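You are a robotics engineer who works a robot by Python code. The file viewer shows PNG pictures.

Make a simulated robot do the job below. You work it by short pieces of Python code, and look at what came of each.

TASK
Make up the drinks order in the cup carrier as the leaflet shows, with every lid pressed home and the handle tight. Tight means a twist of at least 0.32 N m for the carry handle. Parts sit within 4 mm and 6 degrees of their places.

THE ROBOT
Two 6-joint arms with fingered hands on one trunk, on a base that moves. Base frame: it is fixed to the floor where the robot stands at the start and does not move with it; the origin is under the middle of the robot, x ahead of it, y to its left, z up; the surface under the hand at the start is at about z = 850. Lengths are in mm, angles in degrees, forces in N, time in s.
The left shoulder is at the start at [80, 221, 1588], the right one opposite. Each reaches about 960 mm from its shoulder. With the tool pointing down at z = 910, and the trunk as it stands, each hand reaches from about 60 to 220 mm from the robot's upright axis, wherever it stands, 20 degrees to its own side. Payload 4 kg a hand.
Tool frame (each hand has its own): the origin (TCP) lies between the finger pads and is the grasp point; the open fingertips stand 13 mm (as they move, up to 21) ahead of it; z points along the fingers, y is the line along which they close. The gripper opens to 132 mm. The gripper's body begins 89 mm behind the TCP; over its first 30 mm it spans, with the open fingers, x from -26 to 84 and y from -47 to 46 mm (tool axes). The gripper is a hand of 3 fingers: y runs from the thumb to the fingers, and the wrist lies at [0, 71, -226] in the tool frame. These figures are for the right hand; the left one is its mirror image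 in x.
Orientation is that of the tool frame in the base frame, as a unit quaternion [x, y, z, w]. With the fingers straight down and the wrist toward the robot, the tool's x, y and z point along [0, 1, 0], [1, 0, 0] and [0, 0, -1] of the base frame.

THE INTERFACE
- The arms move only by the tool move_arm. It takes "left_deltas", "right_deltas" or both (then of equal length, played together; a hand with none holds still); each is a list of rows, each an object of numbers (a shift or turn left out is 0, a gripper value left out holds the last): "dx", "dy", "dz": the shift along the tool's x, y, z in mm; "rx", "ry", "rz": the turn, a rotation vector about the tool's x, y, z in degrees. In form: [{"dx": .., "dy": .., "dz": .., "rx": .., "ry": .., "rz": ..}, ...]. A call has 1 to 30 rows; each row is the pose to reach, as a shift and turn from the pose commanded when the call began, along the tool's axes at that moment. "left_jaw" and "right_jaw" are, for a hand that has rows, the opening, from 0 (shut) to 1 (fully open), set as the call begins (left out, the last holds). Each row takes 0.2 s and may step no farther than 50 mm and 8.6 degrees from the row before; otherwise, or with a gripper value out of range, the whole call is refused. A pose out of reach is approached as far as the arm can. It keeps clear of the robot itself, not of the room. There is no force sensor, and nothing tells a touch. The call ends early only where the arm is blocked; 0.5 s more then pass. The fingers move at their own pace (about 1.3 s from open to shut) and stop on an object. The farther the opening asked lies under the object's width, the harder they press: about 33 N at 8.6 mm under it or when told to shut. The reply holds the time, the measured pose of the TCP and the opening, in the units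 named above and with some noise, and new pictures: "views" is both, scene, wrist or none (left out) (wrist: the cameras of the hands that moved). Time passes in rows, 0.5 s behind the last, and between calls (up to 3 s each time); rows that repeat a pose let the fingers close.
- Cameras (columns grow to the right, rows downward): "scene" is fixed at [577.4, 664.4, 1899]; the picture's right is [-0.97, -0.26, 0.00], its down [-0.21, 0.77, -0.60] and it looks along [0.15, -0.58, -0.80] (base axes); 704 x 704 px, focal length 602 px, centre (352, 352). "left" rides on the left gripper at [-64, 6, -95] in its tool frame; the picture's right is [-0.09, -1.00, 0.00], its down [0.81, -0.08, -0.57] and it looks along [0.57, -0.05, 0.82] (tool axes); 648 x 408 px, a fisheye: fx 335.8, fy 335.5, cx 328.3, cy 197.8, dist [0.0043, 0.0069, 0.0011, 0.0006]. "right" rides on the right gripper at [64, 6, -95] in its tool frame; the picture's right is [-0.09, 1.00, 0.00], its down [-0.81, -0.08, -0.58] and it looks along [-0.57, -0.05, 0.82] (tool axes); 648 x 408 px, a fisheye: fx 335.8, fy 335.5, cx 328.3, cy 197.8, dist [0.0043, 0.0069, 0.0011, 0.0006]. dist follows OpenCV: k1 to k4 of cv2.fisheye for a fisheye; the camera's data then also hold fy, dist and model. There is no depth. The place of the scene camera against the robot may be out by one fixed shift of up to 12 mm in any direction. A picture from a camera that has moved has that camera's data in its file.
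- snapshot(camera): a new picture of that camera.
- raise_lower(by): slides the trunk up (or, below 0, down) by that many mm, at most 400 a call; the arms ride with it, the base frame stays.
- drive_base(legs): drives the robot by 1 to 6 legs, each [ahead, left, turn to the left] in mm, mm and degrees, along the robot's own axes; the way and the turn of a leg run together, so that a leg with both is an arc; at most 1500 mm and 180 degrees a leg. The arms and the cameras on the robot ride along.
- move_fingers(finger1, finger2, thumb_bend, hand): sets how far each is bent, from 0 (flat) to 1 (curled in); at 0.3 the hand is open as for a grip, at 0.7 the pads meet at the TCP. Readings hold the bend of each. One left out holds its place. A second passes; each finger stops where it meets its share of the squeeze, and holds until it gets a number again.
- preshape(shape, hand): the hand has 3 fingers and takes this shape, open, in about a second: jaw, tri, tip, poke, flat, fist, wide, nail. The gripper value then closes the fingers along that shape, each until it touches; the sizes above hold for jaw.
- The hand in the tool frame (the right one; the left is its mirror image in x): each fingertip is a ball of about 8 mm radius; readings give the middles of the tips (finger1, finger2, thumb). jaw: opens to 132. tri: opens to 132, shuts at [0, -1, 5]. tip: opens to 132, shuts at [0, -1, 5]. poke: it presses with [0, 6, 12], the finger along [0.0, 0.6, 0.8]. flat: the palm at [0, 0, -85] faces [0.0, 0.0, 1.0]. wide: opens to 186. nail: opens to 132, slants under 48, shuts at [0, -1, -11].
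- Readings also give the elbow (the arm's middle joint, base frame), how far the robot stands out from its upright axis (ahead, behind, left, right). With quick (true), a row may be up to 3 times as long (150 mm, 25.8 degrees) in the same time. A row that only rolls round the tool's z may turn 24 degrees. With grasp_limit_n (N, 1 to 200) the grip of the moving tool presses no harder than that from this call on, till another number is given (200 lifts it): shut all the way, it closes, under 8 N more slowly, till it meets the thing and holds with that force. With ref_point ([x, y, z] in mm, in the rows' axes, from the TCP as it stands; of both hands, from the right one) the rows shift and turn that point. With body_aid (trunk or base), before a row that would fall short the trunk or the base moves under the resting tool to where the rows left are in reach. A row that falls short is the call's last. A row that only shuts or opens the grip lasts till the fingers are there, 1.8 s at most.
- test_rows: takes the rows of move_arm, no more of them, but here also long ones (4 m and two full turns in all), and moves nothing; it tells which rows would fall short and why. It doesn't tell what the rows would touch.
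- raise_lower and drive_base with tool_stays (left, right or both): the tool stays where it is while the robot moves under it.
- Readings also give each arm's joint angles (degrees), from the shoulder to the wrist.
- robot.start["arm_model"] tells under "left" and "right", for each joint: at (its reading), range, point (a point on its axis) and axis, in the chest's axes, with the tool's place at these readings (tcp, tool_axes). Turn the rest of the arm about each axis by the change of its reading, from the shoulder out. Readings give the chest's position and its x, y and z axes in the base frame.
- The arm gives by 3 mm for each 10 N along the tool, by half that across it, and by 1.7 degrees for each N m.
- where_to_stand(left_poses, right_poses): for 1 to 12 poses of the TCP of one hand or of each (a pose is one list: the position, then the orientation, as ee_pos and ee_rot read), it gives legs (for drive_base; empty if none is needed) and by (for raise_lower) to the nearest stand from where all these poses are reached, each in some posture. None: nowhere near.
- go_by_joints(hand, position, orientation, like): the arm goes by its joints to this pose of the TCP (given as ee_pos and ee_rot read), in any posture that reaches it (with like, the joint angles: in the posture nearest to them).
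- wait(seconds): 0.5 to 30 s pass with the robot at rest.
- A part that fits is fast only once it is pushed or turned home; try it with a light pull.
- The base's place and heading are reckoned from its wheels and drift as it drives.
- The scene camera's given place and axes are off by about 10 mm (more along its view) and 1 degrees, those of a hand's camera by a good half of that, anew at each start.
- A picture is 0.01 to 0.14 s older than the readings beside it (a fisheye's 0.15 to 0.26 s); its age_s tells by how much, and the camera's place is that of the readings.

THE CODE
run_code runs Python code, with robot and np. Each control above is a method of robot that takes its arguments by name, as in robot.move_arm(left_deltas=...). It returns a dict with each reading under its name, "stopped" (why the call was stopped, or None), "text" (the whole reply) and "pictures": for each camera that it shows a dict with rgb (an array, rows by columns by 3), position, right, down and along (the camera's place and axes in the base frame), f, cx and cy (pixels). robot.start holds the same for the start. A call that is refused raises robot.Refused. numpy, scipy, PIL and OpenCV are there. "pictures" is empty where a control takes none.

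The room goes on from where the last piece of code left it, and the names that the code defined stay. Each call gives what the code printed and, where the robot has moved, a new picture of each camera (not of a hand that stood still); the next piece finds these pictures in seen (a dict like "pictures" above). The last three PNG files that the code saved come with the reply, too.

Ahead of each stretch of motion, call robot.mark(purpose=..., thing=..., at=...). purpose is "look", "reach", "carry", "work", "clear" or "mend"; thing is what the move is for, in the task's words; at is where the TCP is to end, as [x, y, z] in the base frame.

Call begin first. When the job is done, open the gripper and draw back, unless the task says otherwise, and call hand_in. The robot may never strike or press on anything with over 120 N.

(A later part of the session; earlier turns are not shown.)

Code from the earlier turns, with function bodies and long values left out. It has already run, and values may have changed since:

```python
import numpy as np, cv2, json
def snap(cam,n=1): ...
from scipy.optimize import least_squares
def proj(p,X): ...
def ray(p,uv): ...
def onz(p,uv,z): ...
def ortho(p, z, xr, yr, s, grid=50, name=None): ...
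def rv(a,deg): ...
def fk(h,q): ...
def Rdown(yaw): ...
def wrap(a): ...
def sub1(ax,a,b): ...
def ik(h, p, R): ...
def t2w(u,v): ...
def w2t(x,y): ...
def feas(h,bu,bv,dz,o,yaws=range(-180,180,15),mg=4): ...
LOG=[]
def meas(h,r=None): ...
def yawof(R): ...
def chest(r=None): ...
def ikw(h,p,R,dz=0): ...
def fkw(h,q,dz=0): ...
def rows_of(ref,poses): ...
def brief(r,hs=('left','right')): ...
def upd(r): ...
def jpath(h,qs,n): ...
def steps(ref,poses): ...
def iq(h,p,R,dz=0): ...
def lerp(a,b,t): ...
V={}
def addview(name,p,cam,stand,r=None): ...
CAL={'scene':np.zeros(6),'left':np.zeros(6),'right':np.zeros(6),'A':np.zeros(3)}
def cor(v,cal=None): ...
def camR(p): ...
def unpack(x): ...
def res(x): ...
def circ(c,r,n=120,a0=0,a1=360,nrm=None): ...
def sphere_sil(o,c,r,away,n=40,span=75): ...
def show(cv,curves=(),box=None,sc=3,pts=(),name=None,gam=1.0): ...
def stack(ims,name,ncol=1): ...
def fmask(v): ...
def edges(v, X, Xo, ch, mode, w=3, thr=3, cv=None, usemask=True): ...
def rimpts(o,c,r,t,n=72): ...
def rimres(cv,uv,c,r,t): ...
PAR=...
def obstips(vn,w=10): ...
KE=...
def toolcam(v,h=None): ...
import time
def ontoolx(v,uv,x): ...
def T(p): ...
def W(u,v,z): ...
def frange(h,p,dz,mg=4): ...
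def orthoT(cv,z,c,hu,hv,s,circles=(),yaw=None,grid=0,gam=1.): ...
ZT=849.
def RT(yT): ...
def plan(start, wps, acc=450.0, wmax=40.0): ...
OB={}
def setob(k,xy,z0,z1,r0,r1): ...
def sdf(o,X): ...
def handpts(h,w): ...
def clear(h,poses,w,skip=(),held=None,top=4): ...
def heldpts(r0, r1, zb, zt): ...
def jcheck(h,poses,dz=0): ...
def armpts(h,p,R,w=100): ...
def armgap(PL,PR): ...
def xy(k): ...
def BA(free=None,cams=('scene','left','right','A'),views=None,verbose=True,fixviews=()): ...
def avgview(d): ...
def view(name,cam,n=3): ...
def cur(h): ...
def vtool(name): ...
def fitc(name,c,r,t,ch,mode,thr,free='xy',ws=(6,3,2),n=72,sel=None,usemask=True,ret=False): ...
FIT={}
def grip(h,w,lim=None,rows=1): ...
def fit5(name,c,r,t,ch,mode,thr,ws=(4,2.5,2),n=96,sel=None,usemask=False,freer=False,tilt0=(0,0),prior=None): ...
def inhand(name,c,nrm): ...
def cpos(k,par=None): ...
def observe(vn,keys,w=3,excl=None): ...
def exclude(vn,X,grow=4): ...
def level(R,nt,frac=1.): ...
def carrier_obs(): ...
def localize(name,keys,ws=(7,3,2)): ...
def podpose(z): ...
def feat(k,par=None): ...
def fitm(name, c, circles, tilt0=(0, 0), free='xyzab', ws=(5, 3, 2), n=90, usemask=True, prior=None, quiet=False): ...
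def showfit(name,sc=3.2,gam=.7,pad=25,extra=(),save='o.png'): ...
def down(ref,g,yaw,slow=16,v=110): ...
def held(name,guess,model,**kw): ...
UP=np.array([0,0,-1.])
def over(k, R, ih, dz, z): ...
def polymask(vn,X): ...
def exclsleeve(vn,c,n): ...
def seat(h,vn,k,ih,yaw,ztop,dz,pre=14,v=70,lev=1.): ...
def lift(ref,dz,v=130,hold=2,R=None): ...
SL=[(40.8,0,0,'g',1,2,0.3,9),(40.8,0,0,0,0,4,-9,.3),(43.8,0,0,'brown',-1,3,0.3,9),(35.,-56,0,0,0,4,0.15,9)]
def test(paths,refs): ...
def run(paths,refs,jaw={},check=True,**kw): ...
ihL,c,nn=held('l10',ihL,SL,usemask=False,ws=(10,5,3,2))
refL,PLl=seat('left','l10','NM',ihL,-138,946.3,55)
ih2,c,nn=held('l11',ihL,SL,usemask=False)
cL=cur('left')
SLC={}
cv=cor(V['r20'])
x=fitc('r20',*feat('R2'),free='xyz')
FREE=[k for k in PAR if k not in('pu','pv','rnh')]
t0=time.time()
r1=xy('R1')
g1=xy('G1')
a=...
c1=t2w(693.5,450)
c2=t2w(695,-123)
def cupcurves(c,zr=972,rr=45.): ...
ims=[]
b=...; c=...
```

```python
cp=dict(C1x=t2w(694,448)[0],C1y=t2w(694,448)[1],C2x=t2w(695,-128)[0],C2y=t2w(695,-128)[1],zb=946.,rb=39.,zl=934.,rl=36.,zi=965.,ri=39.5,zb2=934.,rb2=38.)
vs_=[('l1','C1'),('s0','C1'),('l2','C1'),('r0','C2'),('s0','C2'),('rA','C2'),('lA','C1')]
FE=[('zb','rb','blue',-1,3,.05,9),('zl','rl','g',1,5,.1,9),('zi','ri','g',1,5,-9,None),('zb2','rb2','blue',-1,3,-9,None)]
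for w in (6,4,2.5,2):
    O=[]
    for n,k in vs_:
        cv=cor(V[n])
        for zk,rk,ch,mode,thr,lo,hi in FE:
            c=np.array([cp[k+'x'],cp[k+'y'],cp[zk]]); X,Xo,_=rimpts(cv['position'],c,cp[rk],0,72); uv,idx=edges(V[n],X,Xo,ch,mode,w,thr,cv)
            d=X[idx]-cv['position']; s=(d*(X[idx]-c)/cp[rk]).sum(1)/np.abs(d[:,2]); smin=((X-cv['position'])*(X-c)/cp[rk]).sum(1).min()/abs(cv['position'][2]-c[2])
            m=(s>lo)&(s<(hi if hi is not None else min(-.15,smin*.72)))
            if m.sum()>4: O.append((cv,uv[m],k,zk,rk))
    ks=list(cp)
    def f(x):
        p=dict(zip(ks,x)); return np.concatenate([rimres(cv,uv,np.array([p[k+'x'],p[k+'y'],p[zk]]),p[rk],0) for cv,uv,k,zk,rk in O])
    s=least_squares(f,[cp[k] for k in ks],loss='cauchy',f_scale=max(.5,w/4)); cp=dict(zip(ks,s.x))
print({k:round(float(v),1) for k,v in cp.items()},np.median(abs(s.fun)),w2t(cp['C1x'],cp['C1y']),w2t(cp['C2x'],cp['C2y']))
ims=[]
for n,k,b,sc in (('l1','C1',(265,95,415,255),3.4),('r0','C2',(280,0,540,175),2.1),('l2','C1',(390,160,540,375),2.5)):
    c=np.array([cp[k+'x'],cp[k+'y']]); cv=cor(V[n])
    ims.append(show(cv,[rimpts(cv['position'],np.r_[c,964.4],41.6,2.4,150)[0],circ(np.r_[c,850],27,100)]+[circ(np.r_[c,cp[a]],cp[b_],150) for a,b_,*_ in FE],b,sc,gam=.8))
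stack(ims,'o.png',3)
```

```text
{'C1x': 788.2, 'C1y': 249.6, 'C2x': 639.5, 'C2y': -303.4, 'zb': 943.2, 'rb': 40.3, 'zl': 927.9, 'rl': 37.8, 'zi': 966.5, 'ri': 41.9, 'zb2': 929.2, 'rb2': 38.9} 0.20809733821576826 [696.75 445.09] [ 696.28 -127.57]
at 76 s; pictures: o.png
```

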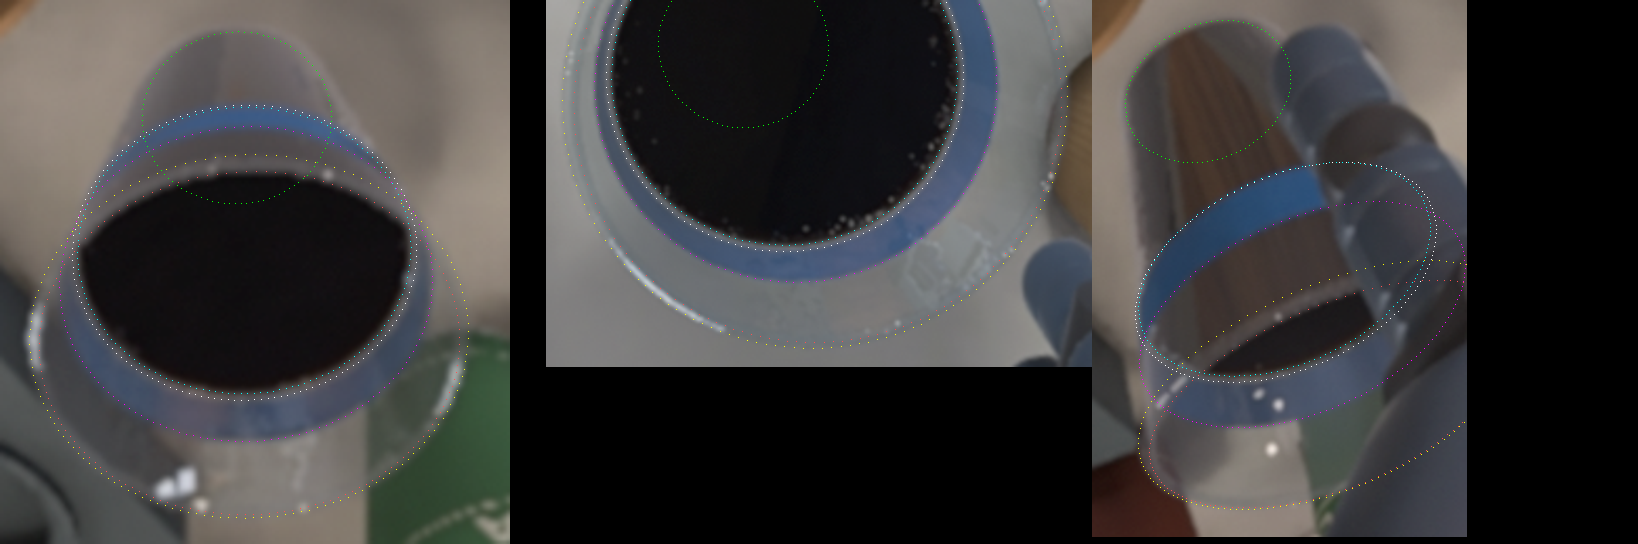

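```python
for k in ('C1','C2'): PAR[k+'x'],PAR[k+'y']=cp[k+'x'],cp[k+'y']
for k in ('G1','G2','R1','R2','C1','C2'): setob(k,xy(k),ZT,967,29,44.5)
CUP=[(41.6,0,2.4,0,0,2.5,-9,9),(41.6,0,-2.4,'g',1,6,-9,-.05)]
CLR=[(40.3,-21.2,0,'blue',-1,3,.05,9),(37.8,-36.5,0,'g',1,5,.0,9),(42.0,0,2.2,0,0,1.5,-9,9)]
HC=heldpts(29,44,110,-7)
cR2,_=fitm('r20',np.r_[xy('R2'),964.4],CUP,free='xyz')
refR=vtool('r20'); cL=cur('left')
gR=np.r_[cR2[:2],cR2[2]-4.5]-RT(125)[:,1]*.7
PRr=down(refR,gR,125)
PLl=plan(cL,[(W(650,300,1030),-135,200,50),(W(690,480,1030),-132,220,40),(np.r_[xy('G1'),1015],-130,150)])
print(len(PRr),len(PLl),test({'right':PRr,'left':PLl},{'right':refR,'left':cL}),jcheck('right',PRr),jcheck('left',PLl),clear('right',PRr,104,skip=('R2',)),clear('left',PLl,102),armgap(PLl,PRr))
for y in (-125,-130,-135): print(y,clear('left',[(np.r_[xy('G1'),z],RT(y)) for z in (1015,960)],100,skip=('G1',)),jcheck('left',[(np.r_[xy('G1'),z],RT(y)) for z in (960,1015,1105)]))
```

```text
r20 fit T [873.4   35.87 964.53] lean [0. 0.] [(86, -0.06, 0.16), (18, 0.57, 0.61)]
5 12 ok margin 29 maxstep 3 elbow z 1229 q [ -19.   12.    0.   77.  -39.  -79. -101.] margin 16 maxstep 11 elbow z 1217 q [  27.  -15.    0.  116.  -16.  -63. -155.] {'carrier': 65, 'ringFR': 66, 'slFM': 85, 'leaf': 86} {'slNM': 34, 'G1': 37, 'C1': 40, 'slNR': 50} 38
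-125 {'C1': 17, 'table': 98, 'G2': 111, 'W1': 112} margin 18 maxstep 84 elbow z 1214 q [  26.  -12.    0.  128.  -18.  -80. -154.]
-130 {'C1': 21, 'table': 98, 'W1': 109, 'G2': 116} margin 13 maxstep 86 elbow z 1214 q [  27.  -12.    0.  128.  -15.  -79. -159.]
-135 {'C1': 26, 'table': 98, 'W1': 107, 'G2': 122} margin 7 maxstep 87 elbow z 1215 q [  28.  -13.    0.  129.  -11.  -77. -165.]
at 76 s; pictures: scene
```

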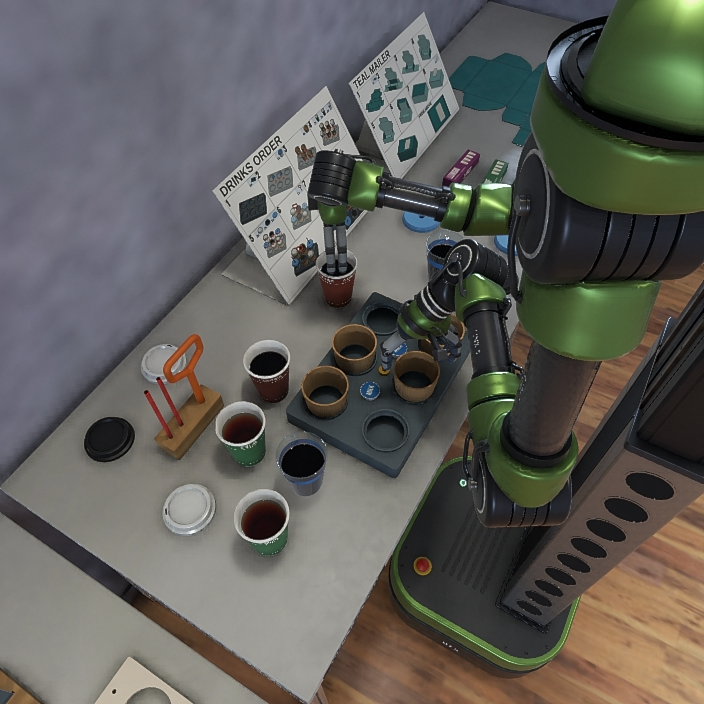

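```python
CUP=[(41.6,0,2.4,0,0,2.5,-9,9),(41.6,0,-2.1,'g',1,6,-9,-.05)]
PLl=plan(cL,[(W(650,300,1030),-135,200,50),(W(690,480,1030),-128,220,40),(np.r_[xy('G1'),1015],-126,150)])
robot.mark(purpose='reach',thing='red coffee cup',at=list(map(float,gR)))
r=run({'right':PRr,'left':PLl},{'right':refR,'left':cL},jaw={'left':104})
r=grip('right',0,12)
view('r21','right'); view('l13','left')
ihR,c,nn=held('r21',(np.array([0,.7,-4.5]),UP),CUP,usemask=False,ws=(8,4,2)); a=showfit('r21',2.5,save=None)
cG1,_=fitm('l13',np.r_[xy('G1'),964.4],CUP,free='xyz'); b=showfit('l13',3,save=None)
stack([a,b],'o.png',2)
```

```text
t=78.6 right: T[873.68  34.06 960.98] err [-0.11 -1.23  0.95] yawT 124.8 tilt [ 0.07 -0.02] grip 103.6 chestz 1587.9
t=78.6 left: T[ 696.5   565.82 1012.52] err [ 2.03  0.36 -2.48] yawT -126.3 tilt [-0.15 -0.32] grip 104.5 chestz 1587.9
t 80.3 grip 75.7 tips [[12.0, 46.6, 4.8], [-11.9, 47.3, 4.3], [-0.3, -45.5, 4.1]] pos [873.87  34.03 960.2 ] None
r21 fit T [872.65  35.79 964.39] lean [-0.2   1.21] [(84, -0.02, 0.32), (20, 0.11, 0.16)]
  in hand [-0.19  2.22 -3.72] [-0.56  1.11]
l13 fit T [694.39 564.52 964.74] lean [0. 0.] [(86, -0.02, 0.24), (19, 0.18, 0.31)]
at 80 s; pictures: scene, right, left, o.png
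```

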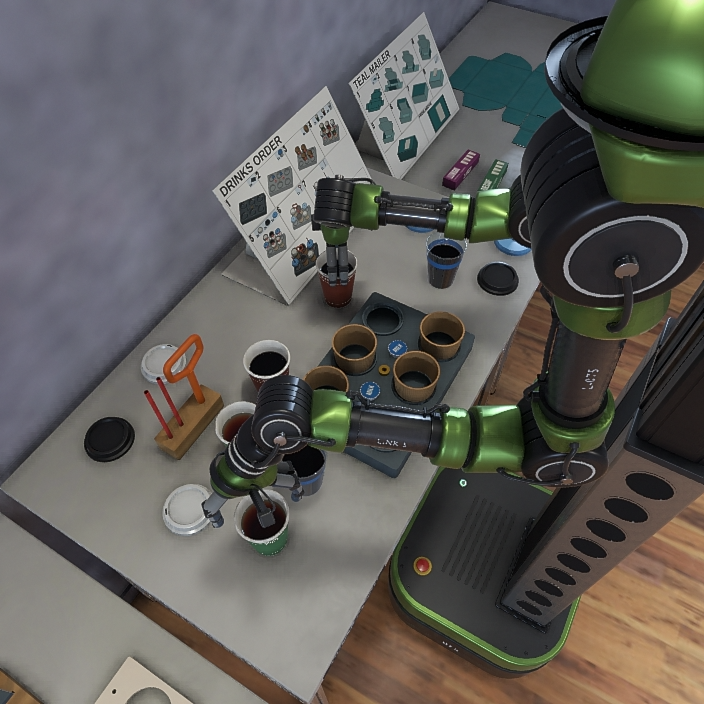

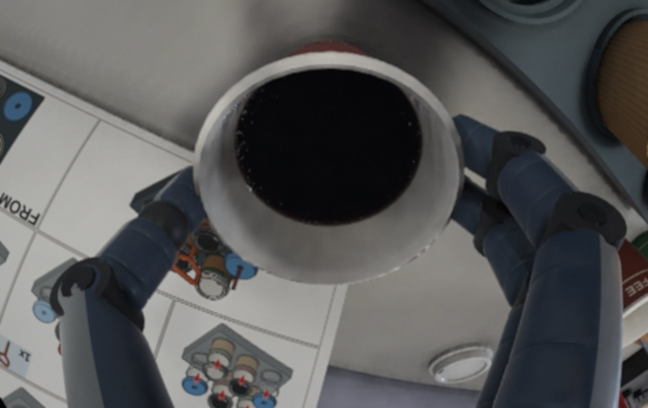

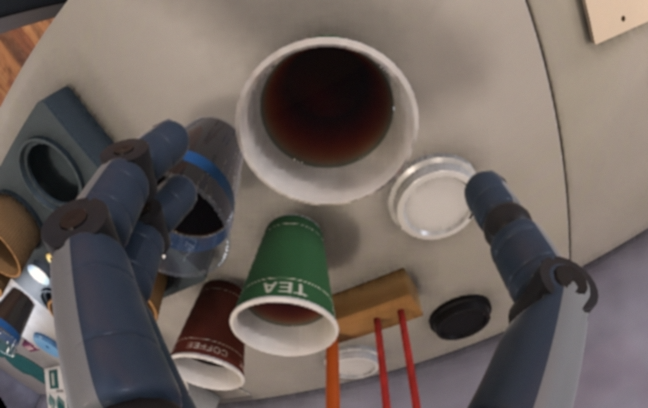

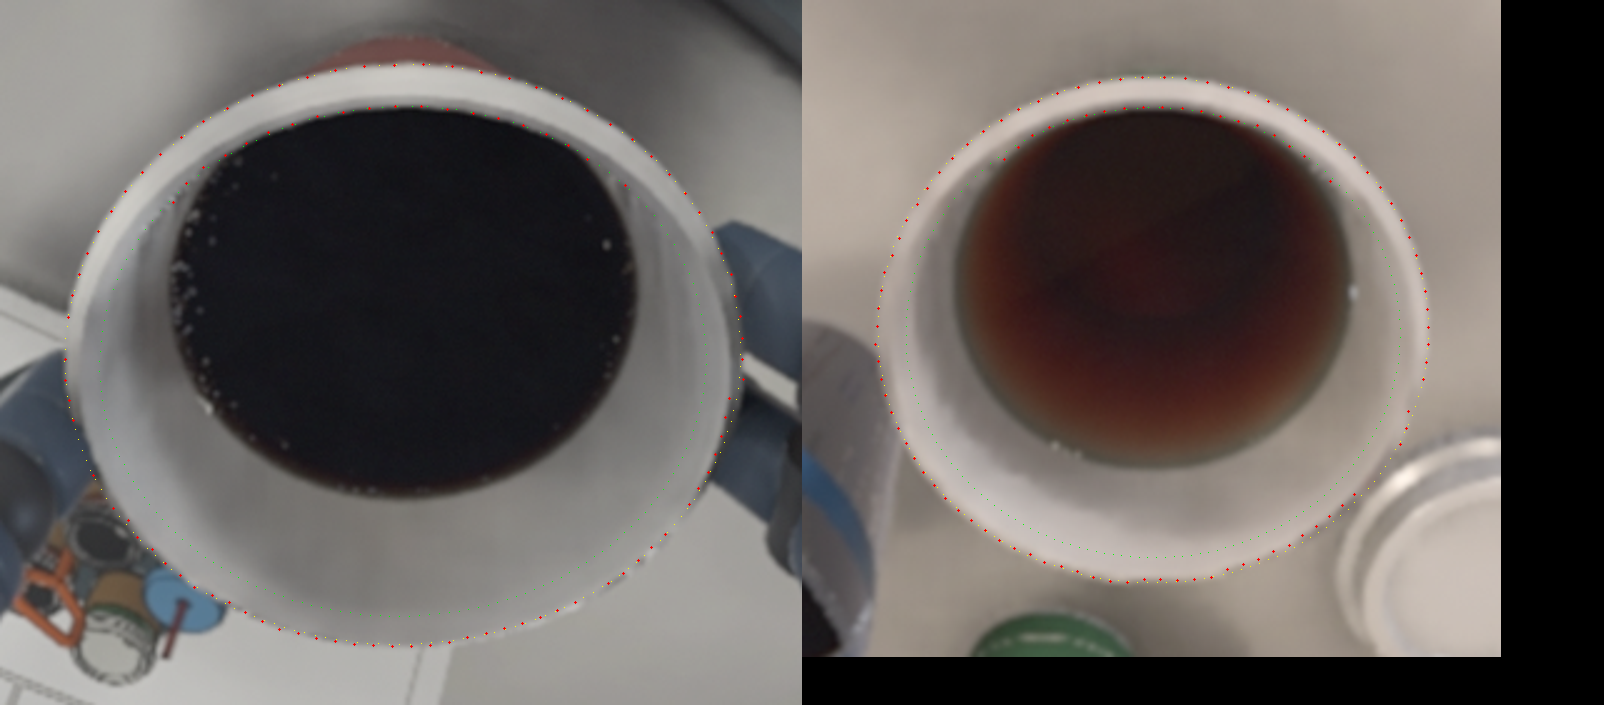

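```python
for n,c0 in (('r20',cR2),('l13',cG1)):
    v=V[n]; cv=cor(v); x=np.array([-35.,36.])
    for w in (8,4,2):
        X,Xo,_=rimpts(cv['position'],c0+[0,0,x[0]],x[1],0,90); uv,idx=edges(v,X,Xo,'g',1,w,4,cv); d=X[idx]-cv['position']; s_=(d[:,:2]*(X[idx]-c0)[:,:2]/x[1]).sum(1)/abs(d[:,2]); uv=uv[s_>.05]
        s=least_squares(lambda y:rimres(cv,uv,c0+[0,0,y[0]],y[1],0),x,loss='cauchy',f_scale=max(.5,w/4)); x=s.x
    print(n,x,np.median(abs(s.fun)))
    if n=='r20': LIQR=x
    else: LIQG=x
CUPR=CUP+[(LIQR[1],LIQR[0],0,'g',1,4,.15,9)]; CUPG=CUP+[(LIQG[1],LIQG[0],0,'g',1,4,.15,9)]
ihR,c,nn=held('r21',ihR,CUPR,usemask=False,ws=(4,2))
cR=cur('right'); OB.pop('R2')
PRr=plan(cR,[(cR[0]+[0,0,112],128,130,30),(over('FM',RT(130),ihR,110,1074),130,130)],acc=300)
print(len(PRr),jcheck('right',PRr),clear('right',PRr,78,held=HC),armgap([cur('left')],PRr))
robot.mark(purpose='carry',thing='red coffee cup',at=list(map(float,np.r_[cpos('FM'),966])))
r=run({'right':PRr},{'right':cR})
view('r22','right'); ihR,c,nn=held('r22',ihR,CUPR,usemask=False,ws=(8,4,2))
```

```text
r20 [-26.88  36.36] 0.2787003570096699
l13 [-26.33  36.48] 0.1441040845850589
r21 fit T [872.61  35.77 965.07] lean [-0.15  0.  ] [(82, -0.11, 0.2), (20, 0.19, 0.25), (54, 0.15, 0.21)]
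  in hand [-0.14  2.23 -4.4 ] [0.09 0.09]
14 margin 7 maxstep 4 elbow z 1220 q [ -44.    6.    0.  103.  -42. -108.  -99.] {'table': 8, 'slFM': 17, 'carrier': 45, 'slFL': 47} 163
t=83.7 right: T[ 742.98  181.93 1073.44] err [-0.72  0.3  -0.56] yawT 129.9 tilt [0.32 0.28] grip 75.5 chestz 1587.9
r22 fit T [ 741.81  183.97 1077.7 ] lean [-0.83 -0.21] [(79, -0.14, 0.23), (18, 0.0, 0.13), (55, 0.21, 0.22)]
  in hand [-0.45  2.32 -4.26] [0.35 0.38]
at 84 s; pictures: scene, right
```

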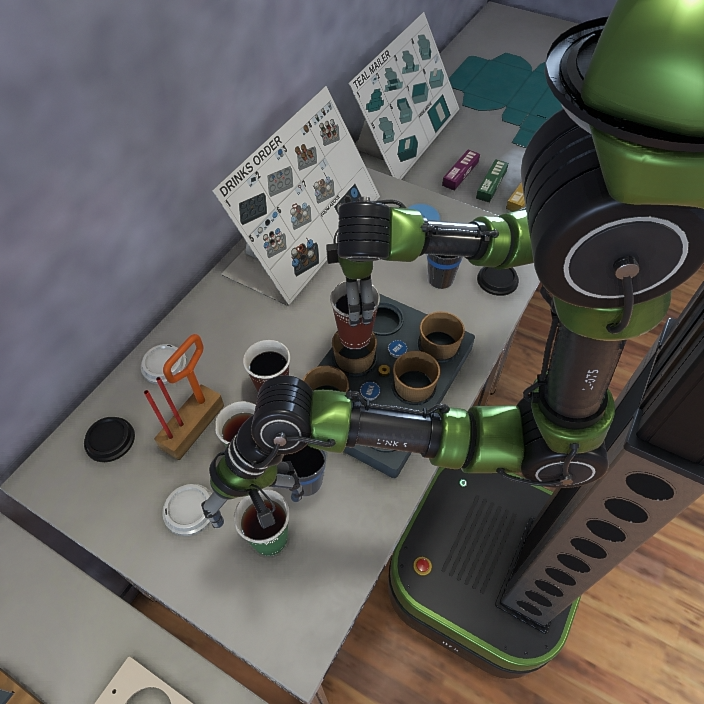

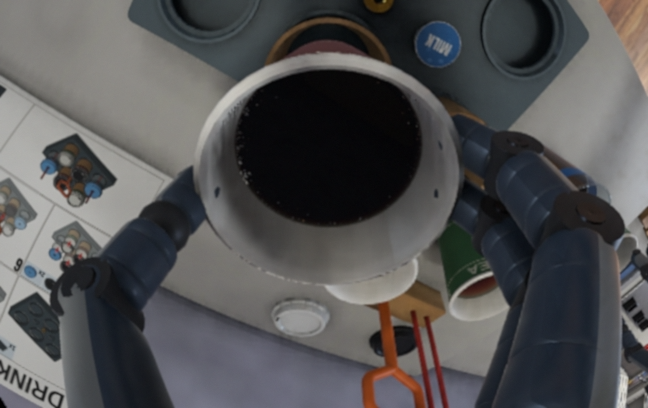

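```python
def exclcup(vn,c,n):
    m=polymask(vn,np.vstack([circ(c,45,60,nrm=n),circ(c-n*115,30,60,nrm=n)])); V[vn]['excl']=cv2.dilate(m.astype(np.uint8),np.ones((11,11),np.uint8))>0
exclcup('r22',c,nn); localize('r22',['pFR','pNL','nut'],(4,2.5,2))
refR,PRr=seat('right','r22','FM',ihR,130,968.5,85,pre=22,v=90)
print(len(PRr),T(PRr[-1][0]),clear('right',PRr,78),clear('right',PRr[-1:]*2,100))
r=run({'right':PRr},{'right':refR})
view('r23','right'); ih2,c,nn=held('r23',ihR,CUPR,usemask=False,ws=(8,4,2)); exclcup('r23',c,nn); localize('r23',['pFR','pNL','nut'],(4,2.5,2)); ih2,c,nn=held('r23',ih2,CUPR,usemask=False); print(w2t(*cpos('FM')),T(vtool('r23')[0]))
```

```text
r22 corr [-0.2  -0.6  -0.17 -0.01  0.04  0.  ] {'pFR': (13, 0.09), 'pNL': (24, 0.12), 'nut': (7, 0.05)}
10 [743.72 181.35 964.23] {'slFM': 5, 'slFL': 27, 'slNM': 47, 'M1': 52} {'slFM': 11, 'slFL': 22, 'slNM': 43, 'M1': 49}
t=86.2 right: T[742.65 181.01 963.75] err [-1.07 -0.34 -0.48] yawT 130.0 tilt [-0.59 -0.25] grip 75.5 chestz 1587.9
r23 fit T [741.52 183.04 968.07] lean [0.04 0.53] [(83, -0.14, 0.22), (19, 0.09, 0.12), (54, 0.22, 0.25)]
  in hand [-0.4   2.29 -4.32] [0.24 0.57]
r23 corr [0.83 1.26 0.12 0.02 0.24 0.16] {'pFR': (18, 0.22), 'pNL': (32, 0.21), 'nut': (14, 0.62)}
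r23 fit T [742.29 184.12 968.21] lean [-0.14  0.75] [(84, -0.13, 0.21), (19, 0.08, 0.11), (54, 0.22, 0.25)]
  in hand [-0.4   2.29 -4.32] [0.25 0.57]
[742.61 183.41] [743.42 182.08 963.9 ]
at 86 s; pictures: scene, right
```

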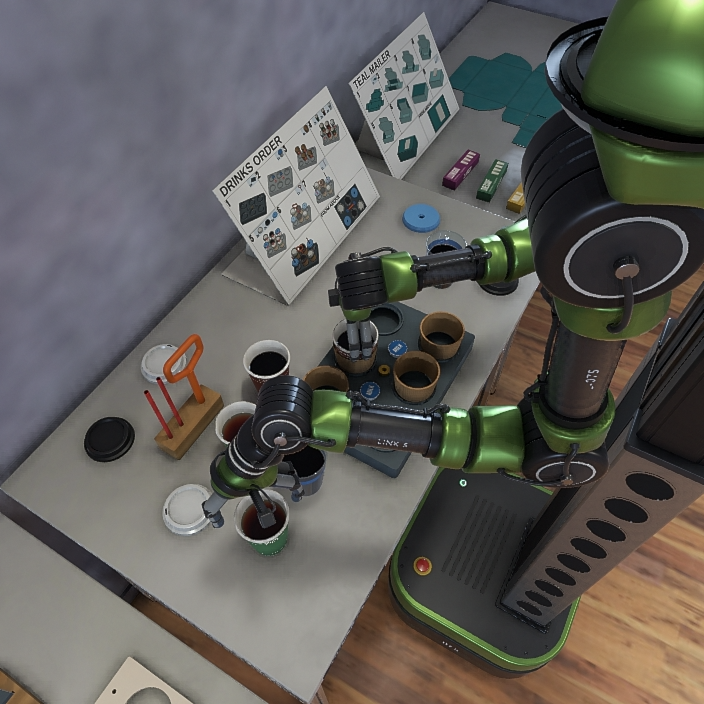

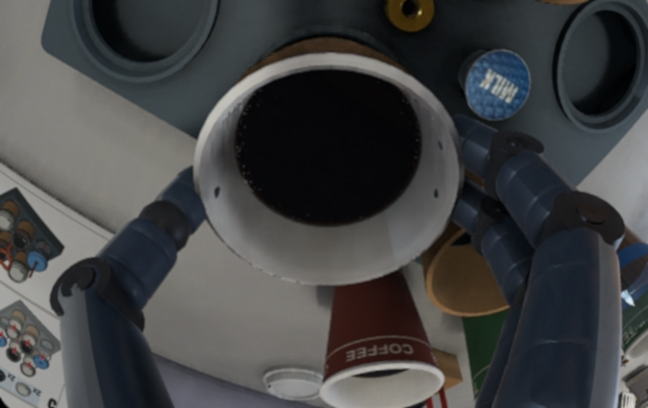

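```python
ref=vtool('r23'); r=run({'right':[(ref[0]+[0,0,-2.5],ref[1])]},{'right':ref})
view('r24','right'); V['r24']['excl']=V['r23']['excl']; localize('r24',['pFR','pNL','nut'],(4,2.5,2)); ih2,c,nn=held('r24',ih2,CUPR,usemask=False); print(T(vtool('r24')[0]))
cR=cur('right'); setob('cFM',cpos('FM'),855,970,29,44.5)
robot.mark(purpose='clear',thing='red coffee cup',at=list(map(float,cR[0]+[0,0,50])))
r=run({'right':lift(cR,50,hold=3)},{'right':cR},jaw={'right':104})
view('r25','right'); exclcup('r25',c,nn); localize('r25',['pFR','pNL','nut'],(4,2.5,2)); c,nn=fitm('r25',c,CUPR)
```

```text
t=86.7 right: T[743.86 181.62 963.16] err [ 0.44 -0.45  1.76] yawT 129.9 tilt [-0.4  -0.18] grip 75.4 chestz 1589.3
r24 corr [-0.75  1.    0.52 -0.03  0.17  0.22] {'pFR': (18, 0.19), 'pNL': (32, 0.17), 'nut': (14, 0.51)}
r24 fit T [741.94 184.13 967.98] lean [-0.25  0.64] [(84, -0.17, 0.33), (18, 0.01, 0.07), (54, 0.29, 0.29)]
  in hand [-0.44  2.27 -4.33] [0.25 0.51]
[743.04 182.08 963.66]
t=89.5 right: T[ 743.68  179.86 1011.88] err [-0.19 -1.77 -1.28] yawT 129.9 tilt [-0.4  -0.13] grip 104.9 chestz 1589.2
r25 corr [ 0.02  1.27 -1.47  0.01  0.06  0.03] {'pFR': (15, 0.4), 'pNL': (31, 0.21), 'nut': (10, 0.23)}
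r25 fit T [741.94 184.13 967.98] lean [0. 0.] [0, 0, 0]
at 90 s; pictures: scene, right
```

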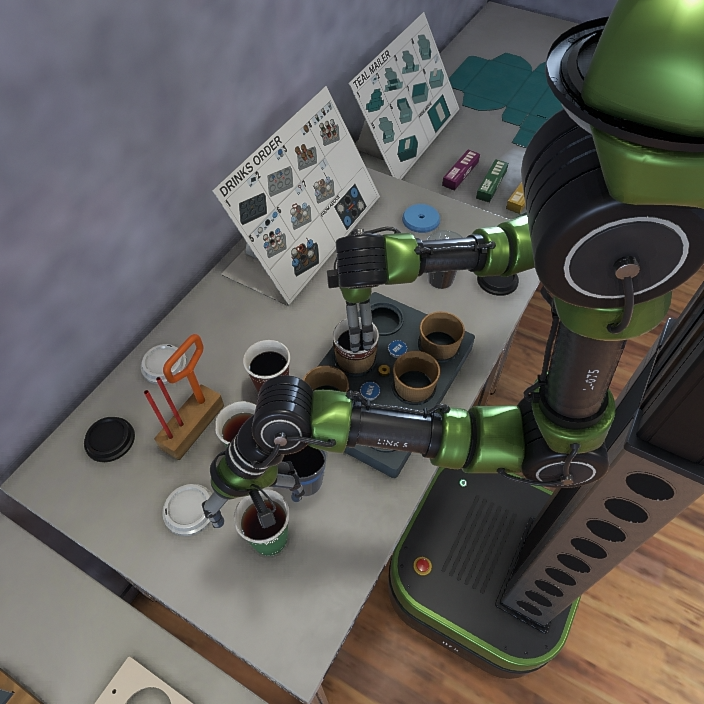

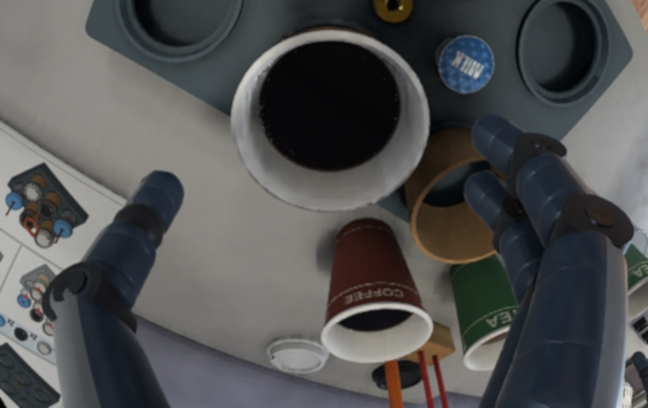

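```python
CC={}
CC['FM'],nn=fitm('r25',c,CUPR,usemask=False); print(w2t(*cpos('FM')))
ZS=968.
cR=cur('right'); refL=vtool('l13'); print(T(refL[0]),T(cur('left')[0]))
gL=np.r_[cG1[:2],cG1[2]-4.5]-RT(-126)[:,1]*.7
PLl=down(refL,gL,-126)
PRr=plan(cR,[(W(720,30,1025),127,220,50),(np.r_[xy('C2'),1015],125,170)])
print(len(PRr),len(PLl),jcheck('right',PRr),jcheck('left',PLl),clear('right',PRr,104),clear('left',PLl,104,skip=('G1',)),armgap(PLl,PRr))
robot.mark(purpose='reach',thing='clear cup and green tea cup',at=list(map(float,np.r_[xy('C2'),960])))
r=run({'right':PRr,'left':PLl},{'right':cR,'left':refL})
view('r26','right')
cC2,_=fitm('r26',np.r_[xy('C2'),964.4],CLR,free='xyz'); print(w2t(*xy('C2'))); showfit('r26',4);
```

```text
r25 fit T [741.27 183.17 967.86] lean [-0.28  0.44] [(88, -0.0, 0.14), (17, 0.09, 0.15), (50, 0.02, 0.07)]
[742.61 183.41]
[ 695.86  565.77 1013.34] [ 695.77  566.02 1013.3 ]
11 5 margin 15 maxstep 7 elbow z 1213 q [   3.  -20.    0.  119.  -32.  -75. -126.] margin 23 maxstep 3 elbow z 1217 q [  26.  -15.    0.  106.  -21.  -56. -146.] {'cFM': 30, 'C2': 36, 'slFM': 54, 'slFL': 62} {'C1': 17, 'table': 98, 'W1': 111, 'G2': 112} 163
t=92.2 right: T[ 696.83 -127.43 1014.44] err [ 0.55  0.14 -0.56] yawT 125.5 tilt [-0.21 -0.03] grip 104.9 chestz 1587.1
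t=92.2 left: T[694.63 565.41 960.17] err [-0.18  0.32 -0.07] yawT -125.8 tilt [0.18 0.07] grip 104.5 chestz 1587.1
r26 fit T [ 694.37 -130.74  962.76] lean [0. 0.] [(63, 0.02, 0.18), (66, 0.15, 0.19), (82, -0.27, 0.61)]
[ 696.28 -127.57]
at 92 s; pictures: scene, right, left, o.png
```

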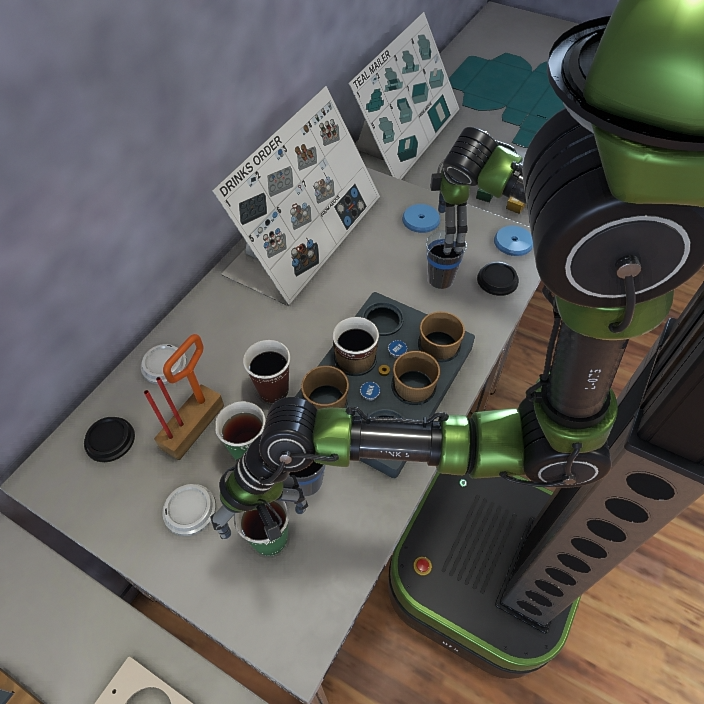

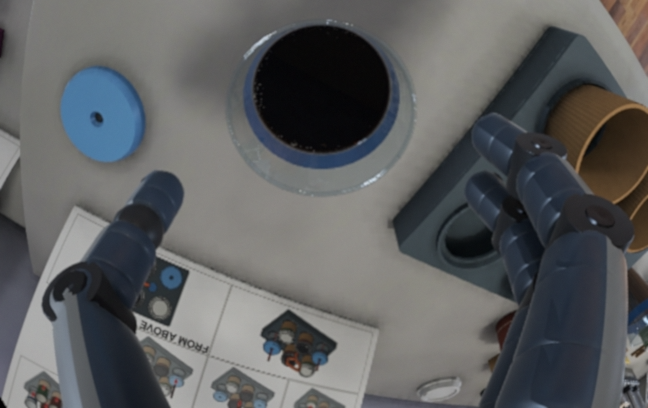

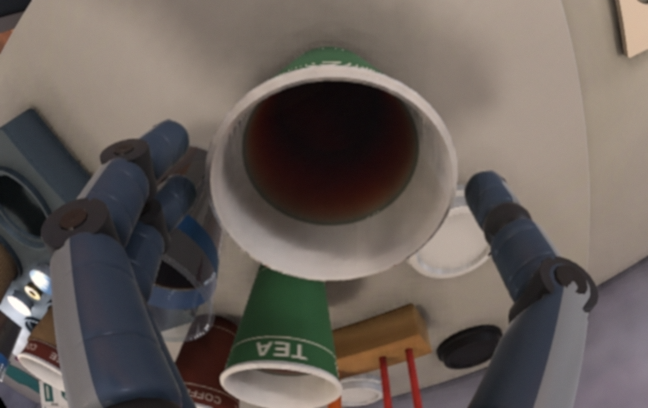

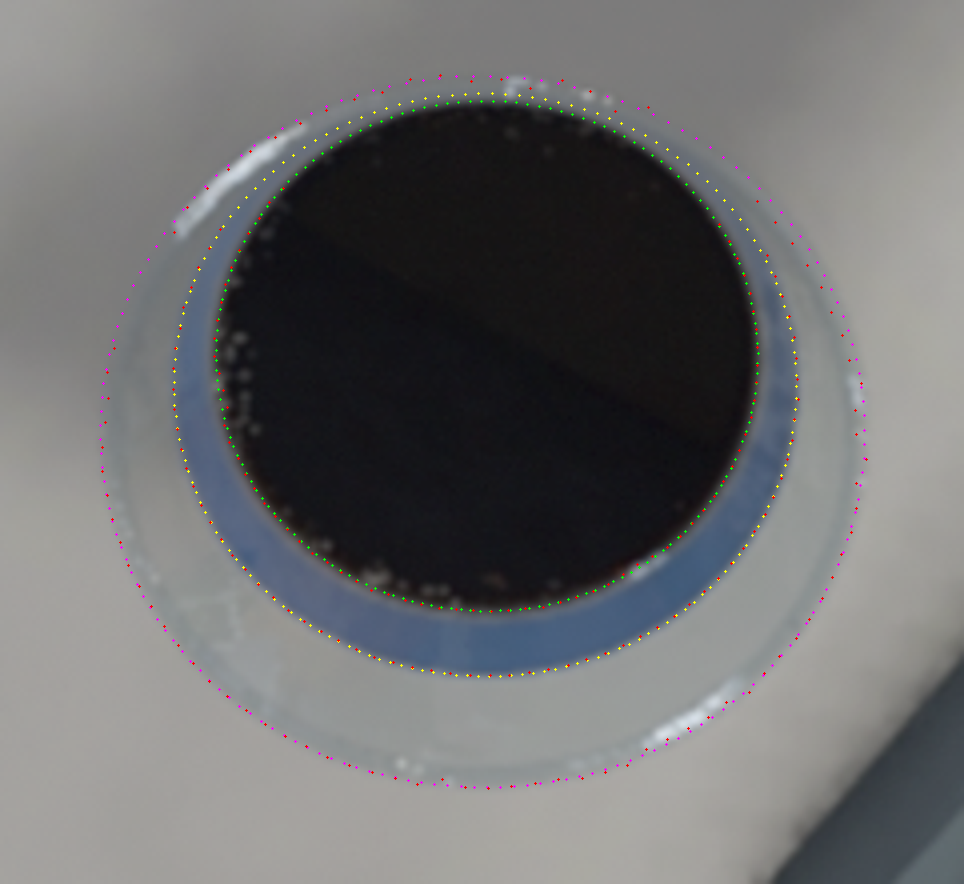

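```python
refR=vtool('r26'); gR=np.r_[cC2[:2],cC2[2]-4.]-RT(125)[:,1]*.7
r=run({'right':down(refR,gR,125)},{'right':refR})
r=upd(robot.move_arm(left_deltas=[{}],right_deltas=[{}],left_jaw=0,right_jaw=0,grasp_limit_n=12)); print(r['left_grip_width'],r['right_grip_width'])
assert 70<r['left_grip_width']<88 and 70<r['right_grip_width']<88
view('r27','right'); view('l14','left')
ihR,c,nn=held('r27',(np.array([0,.7,-4.]),UP),CLR,usemask=False,ws=(8,4,2)); ihL,c,nn=held('l14',(np.array([0,.7,-4.5]),UP),CUPG,usemask=False,ws=(8,4,2))
cR=cur('right'); OB.pop('C2')
PRr=plan(cR,[(cR[0]+[0,0,68],125,130,30),(over('FR',RT(128),ihR,110,1030),128,140)],acc=300)
print(len(PRr),jcheck('right',PRr),clear('right',PRr,78,held=HC),clear('right',[(over('FR',RT(128),ihR,110,z),RT(128)) for z in (1030,963)],100))
robot.mark(purpose='carry',thing='clear cup',at=list(map(float,np.r_[cpos('FR'),964])))
r=run({'right':PRr},{'right':cR})
view('r28','right'); ihR,c,nn=held('r28',ihR,CLR,usemask=False,ws=(8,4,2))
```

```text
t=93.8 right: T[ 694.63 -129.94  959.13] err [-0.14  1.37  0.37] yawT 124.9 tilt [-0.19 -0.1 ] grip 104.9 chestz 1587.1
75.5 72.6
r27 fit T [ 696.1  -128.07  961.2 ] lean [-1.63 -0.85] [(63, -0.24, 0.3), (65, 0.01, 0.16), (83, 0.36, 0.63)]
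  in hand [-2.79  1.65 -2.61] [2.   0.35]
l14 fit T [694.67 564.96 963.96] lean [0.19 0.12] [(83, -0.03, 0.24), (23, 0.08, 0.21), (52, -0.05, 0.09)]
  in hand [ 0.39  0.46 -4.  ] [ 0.19 -0.38]
12 margin 19 maxstep 6 elbow z 1210 q [ -31.   -6.    0.  110.  -40.  -96. -104.] {'table': 5, 'ringFR': 24, 'carrier': 30, 'cFM': 41} {'cFM': 21, 'slFM': 24, 'slNR': 38, 'M2': 47}
t=98.7 right: T[ 738.45   62.71 1030.63] err [ 1.09 -0.24  0.63] yawT 127.7 tilt [0.11 0.25] grip 72.5 chestz 1587.6
r28 fit T [ 740.07   65.63 1032.88] lean [-2.2  -1.08] [(63, -0.27, 0.45), (62, 0.06, 0.52), (83, 0.31, 0.58)]
  in hand [-3.08  1.33 -2.24] [2.17 0.62]
at 99 s; pictures: scene, right, left
```

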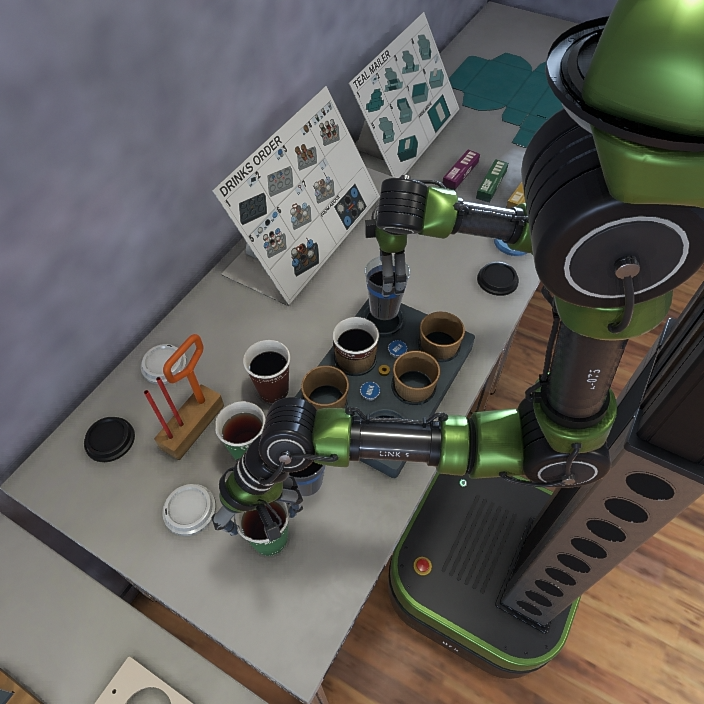

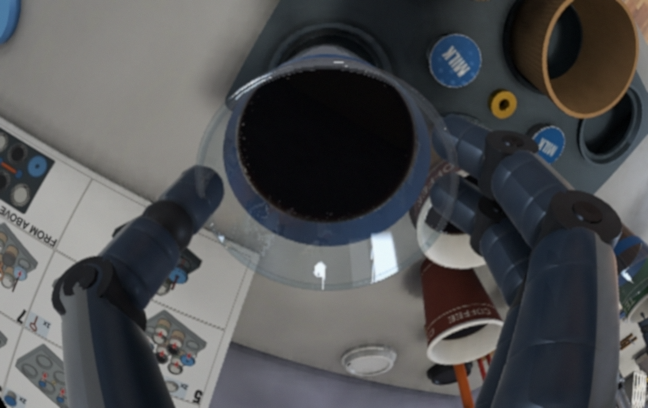

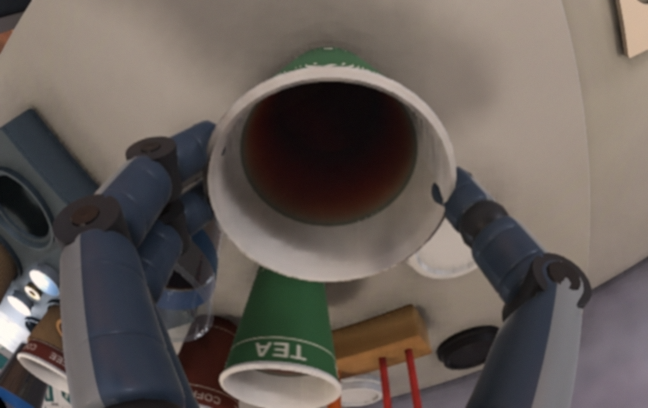

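```python
p,R=vtool('r28'); c,nn=fitm('r28',p+R@ihR[0],CLR,free='xyz',usemask=False); ihR=inhand('r28',c,nn); print(ihR)
exclcup('r28',c,nn); localize('r28',['pNL','nut','pFR'],(4,2.5,2))
refR,PRr=seat('right','r28','FR',ihR,128,ZS-1.8,75,pre=22,v=90,lev=0)
print(len(PRr),T(PRr[-1][0]),T(refR[0]),clear('right',PRr,78))
cv=cor(V['r28']); p,R=vtool('r28'); c=p+R@ihR[0]
show(cv,[circ(c-[0,0,115],27.5,150),circ(np.r_[cpos('FR'),897.9],42.5,200),circ(c-[0,0,21.2],40.3,200),rimpts(cv['position'],c,42,2.2,200)[0]],(180,0,480,300),3.6,name='o.png',gam=.6);
```

```text
r28 fit T [ 741.52   66.18 1033.5 ] lean [0. 0.] [(61, -0.23, 0.48), (51, -0.23, 0.72), (84, 0.34, 0.64)]
(array([-4.56,  0.88, -2.86]), array([-0.,  0., -1.]))
r28 corr [-0.17  0.53 -0.87 -0.03  0.11  0.1 ] {'pNL': (26, 0.31), 'nut': (12, 0.36)}
7 [739.08  64.63 963.34] [ 738.23   62.96 1029.72] {'cFM': 22, 'slFM': 27, 'slNR': 44, 'M2': 50}
at 99 s; pictures: o.png
```

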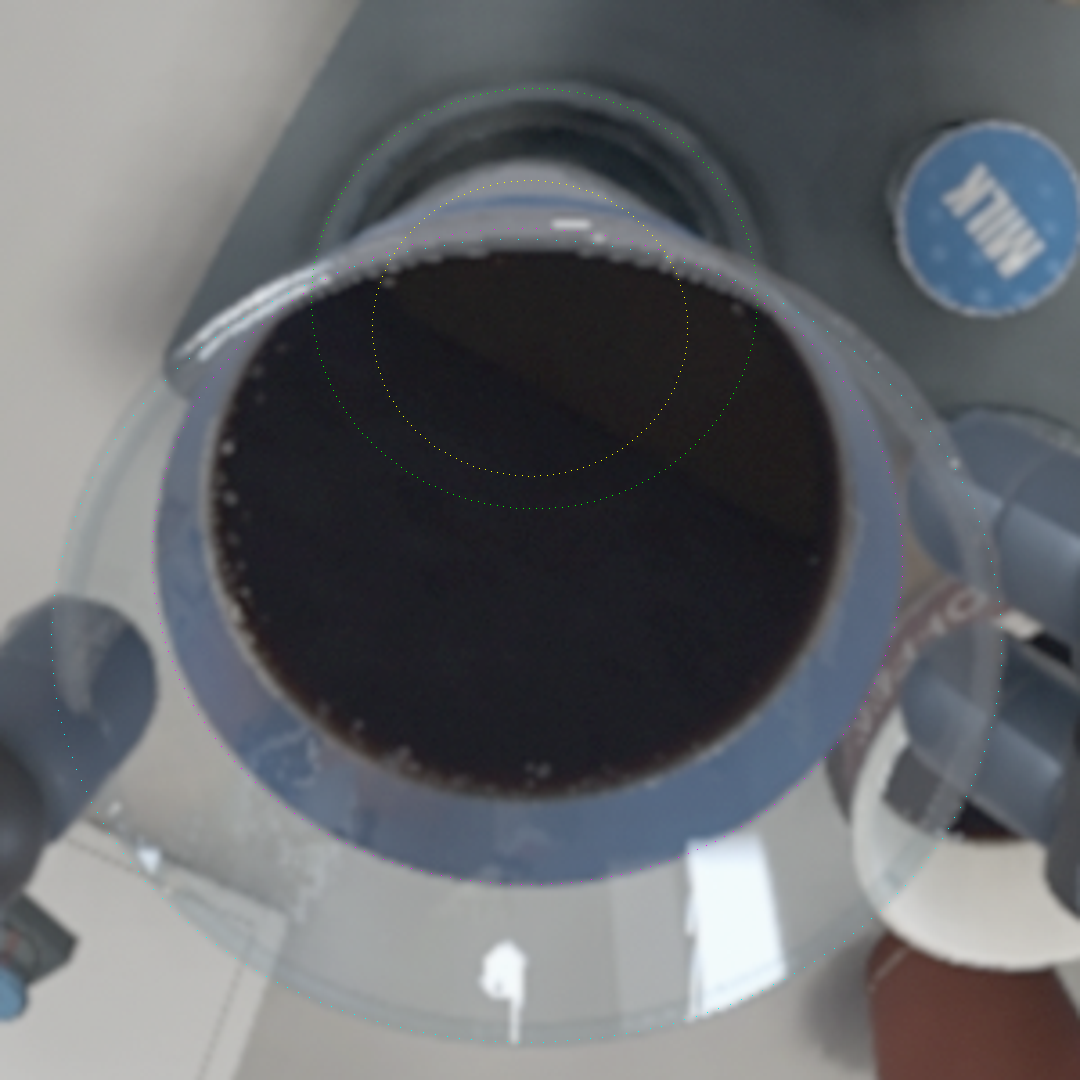

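```python
def clrcurves(cv,c,n=(0,0,1.)):
    n=np.array(n); return [circ(c-n*115,27.5,150,nrm=n),circ(c-n*21.2,40.3,200,nrm=n),circ(c-n*36.5,37.8,200,nrm=n),circ(c-n*35.2,38.9,200,nrm=n),circ(c,44.2,200,nrm=n)]
cv=cor(V['r27']); a=show(cv,clrcurves(cv,cC2),(180,20,480,300),2.7,gam=.6)
c,nn=fitm('r27',cC2,CLR,usemask=False,ws=(8,4,2)); b=show(cv,clrcurves(cv,c,nn),(180,20,480,300),2.7,gam=.6)
stack([a,b],'o.png',2); print(T(cC2),LOG[-2]['right_fingertips'],LOG[-1]['right_fingertips'])
```

```text
r27 fit T [ 696.1  -128.07  961.2 ] lean [-1.63 -0.85] [(63, -0.24, 0.3), (65, 0.01, 0.16), (83, 0.37, 0.63)]
[ 694.37 -130.74  962.76] [[11.7, 45.2, 4.3], [-12.8, 46.3, 5.4], [0.2, -44.2, 4.0]] [[11.7, 45.2, 4.3], [-12.8, 46.3, 5.4], [0.2, -44.2, 4.0]]
at 99 s; pictures: o.png
```

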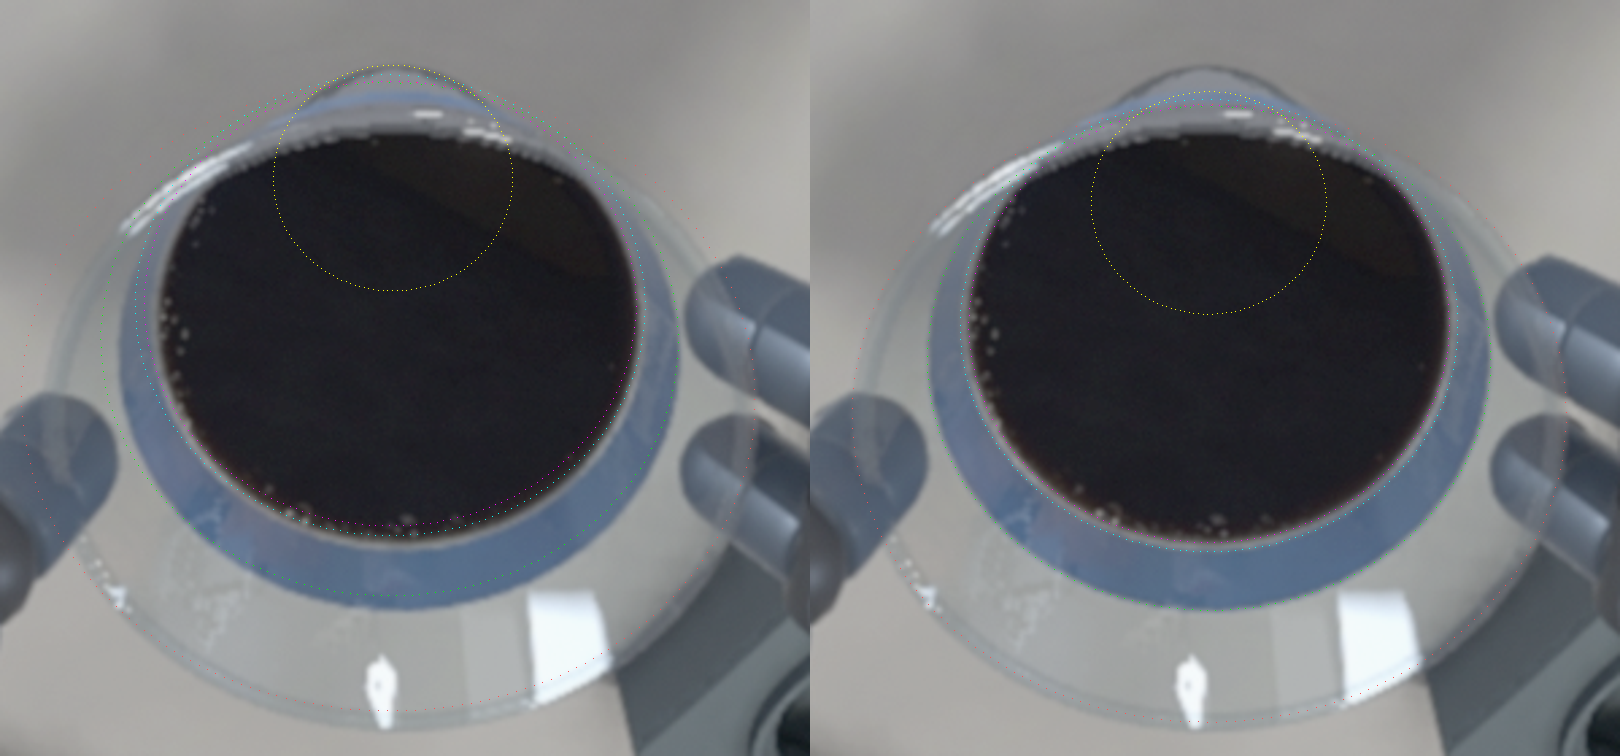

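```python
CLR=[(40.3,-21.2,0,'blue',-1,3,.05,9),(37.8,-36.5,0,'g',1,5,.0,9),(42.0,0,2.2,0,0,1.5,0.3,9),(27.5,-114.5,0,0,0,2,-9,-.135),(42.0,0,-1.0,'g',1,8,-9,-.17)]
fitm('r26',cC2,CLR[:3],usemask=False)
ihR,c,nn=held('r28',(np.array([-4.5,1,-3]),np.array([-.03,0,-1.])),CLR,usemask=False,ws=(5,3,2),n=160)
print('foot in hand',ihR[0]-ihR[1]*114.5)
showfit('r28',3.4,.6);
```

```text
r26 fit T [ 693.84 -130.85  963.06] lean [-0.5   0.05] [(63, -0.04, 0.11), (67, 0.06, 0.14), (45, 0.05, 0.26)]
r28 fit T [ 743.48   67.98 1032.53] lean [2.4  1.92] [(104, -0.07, 0.82), (78, -0.03, 0.79), (84, 0.05, 0.82), (37, 0.47, 0.47), (3, 0.31, 1.19)]
  in hand [-7.23  0.75 -2.78] [-3.26  0.04]
foot in hand [ -0.71   0.68 111.53]
at 99 s; pictures: o.png
```

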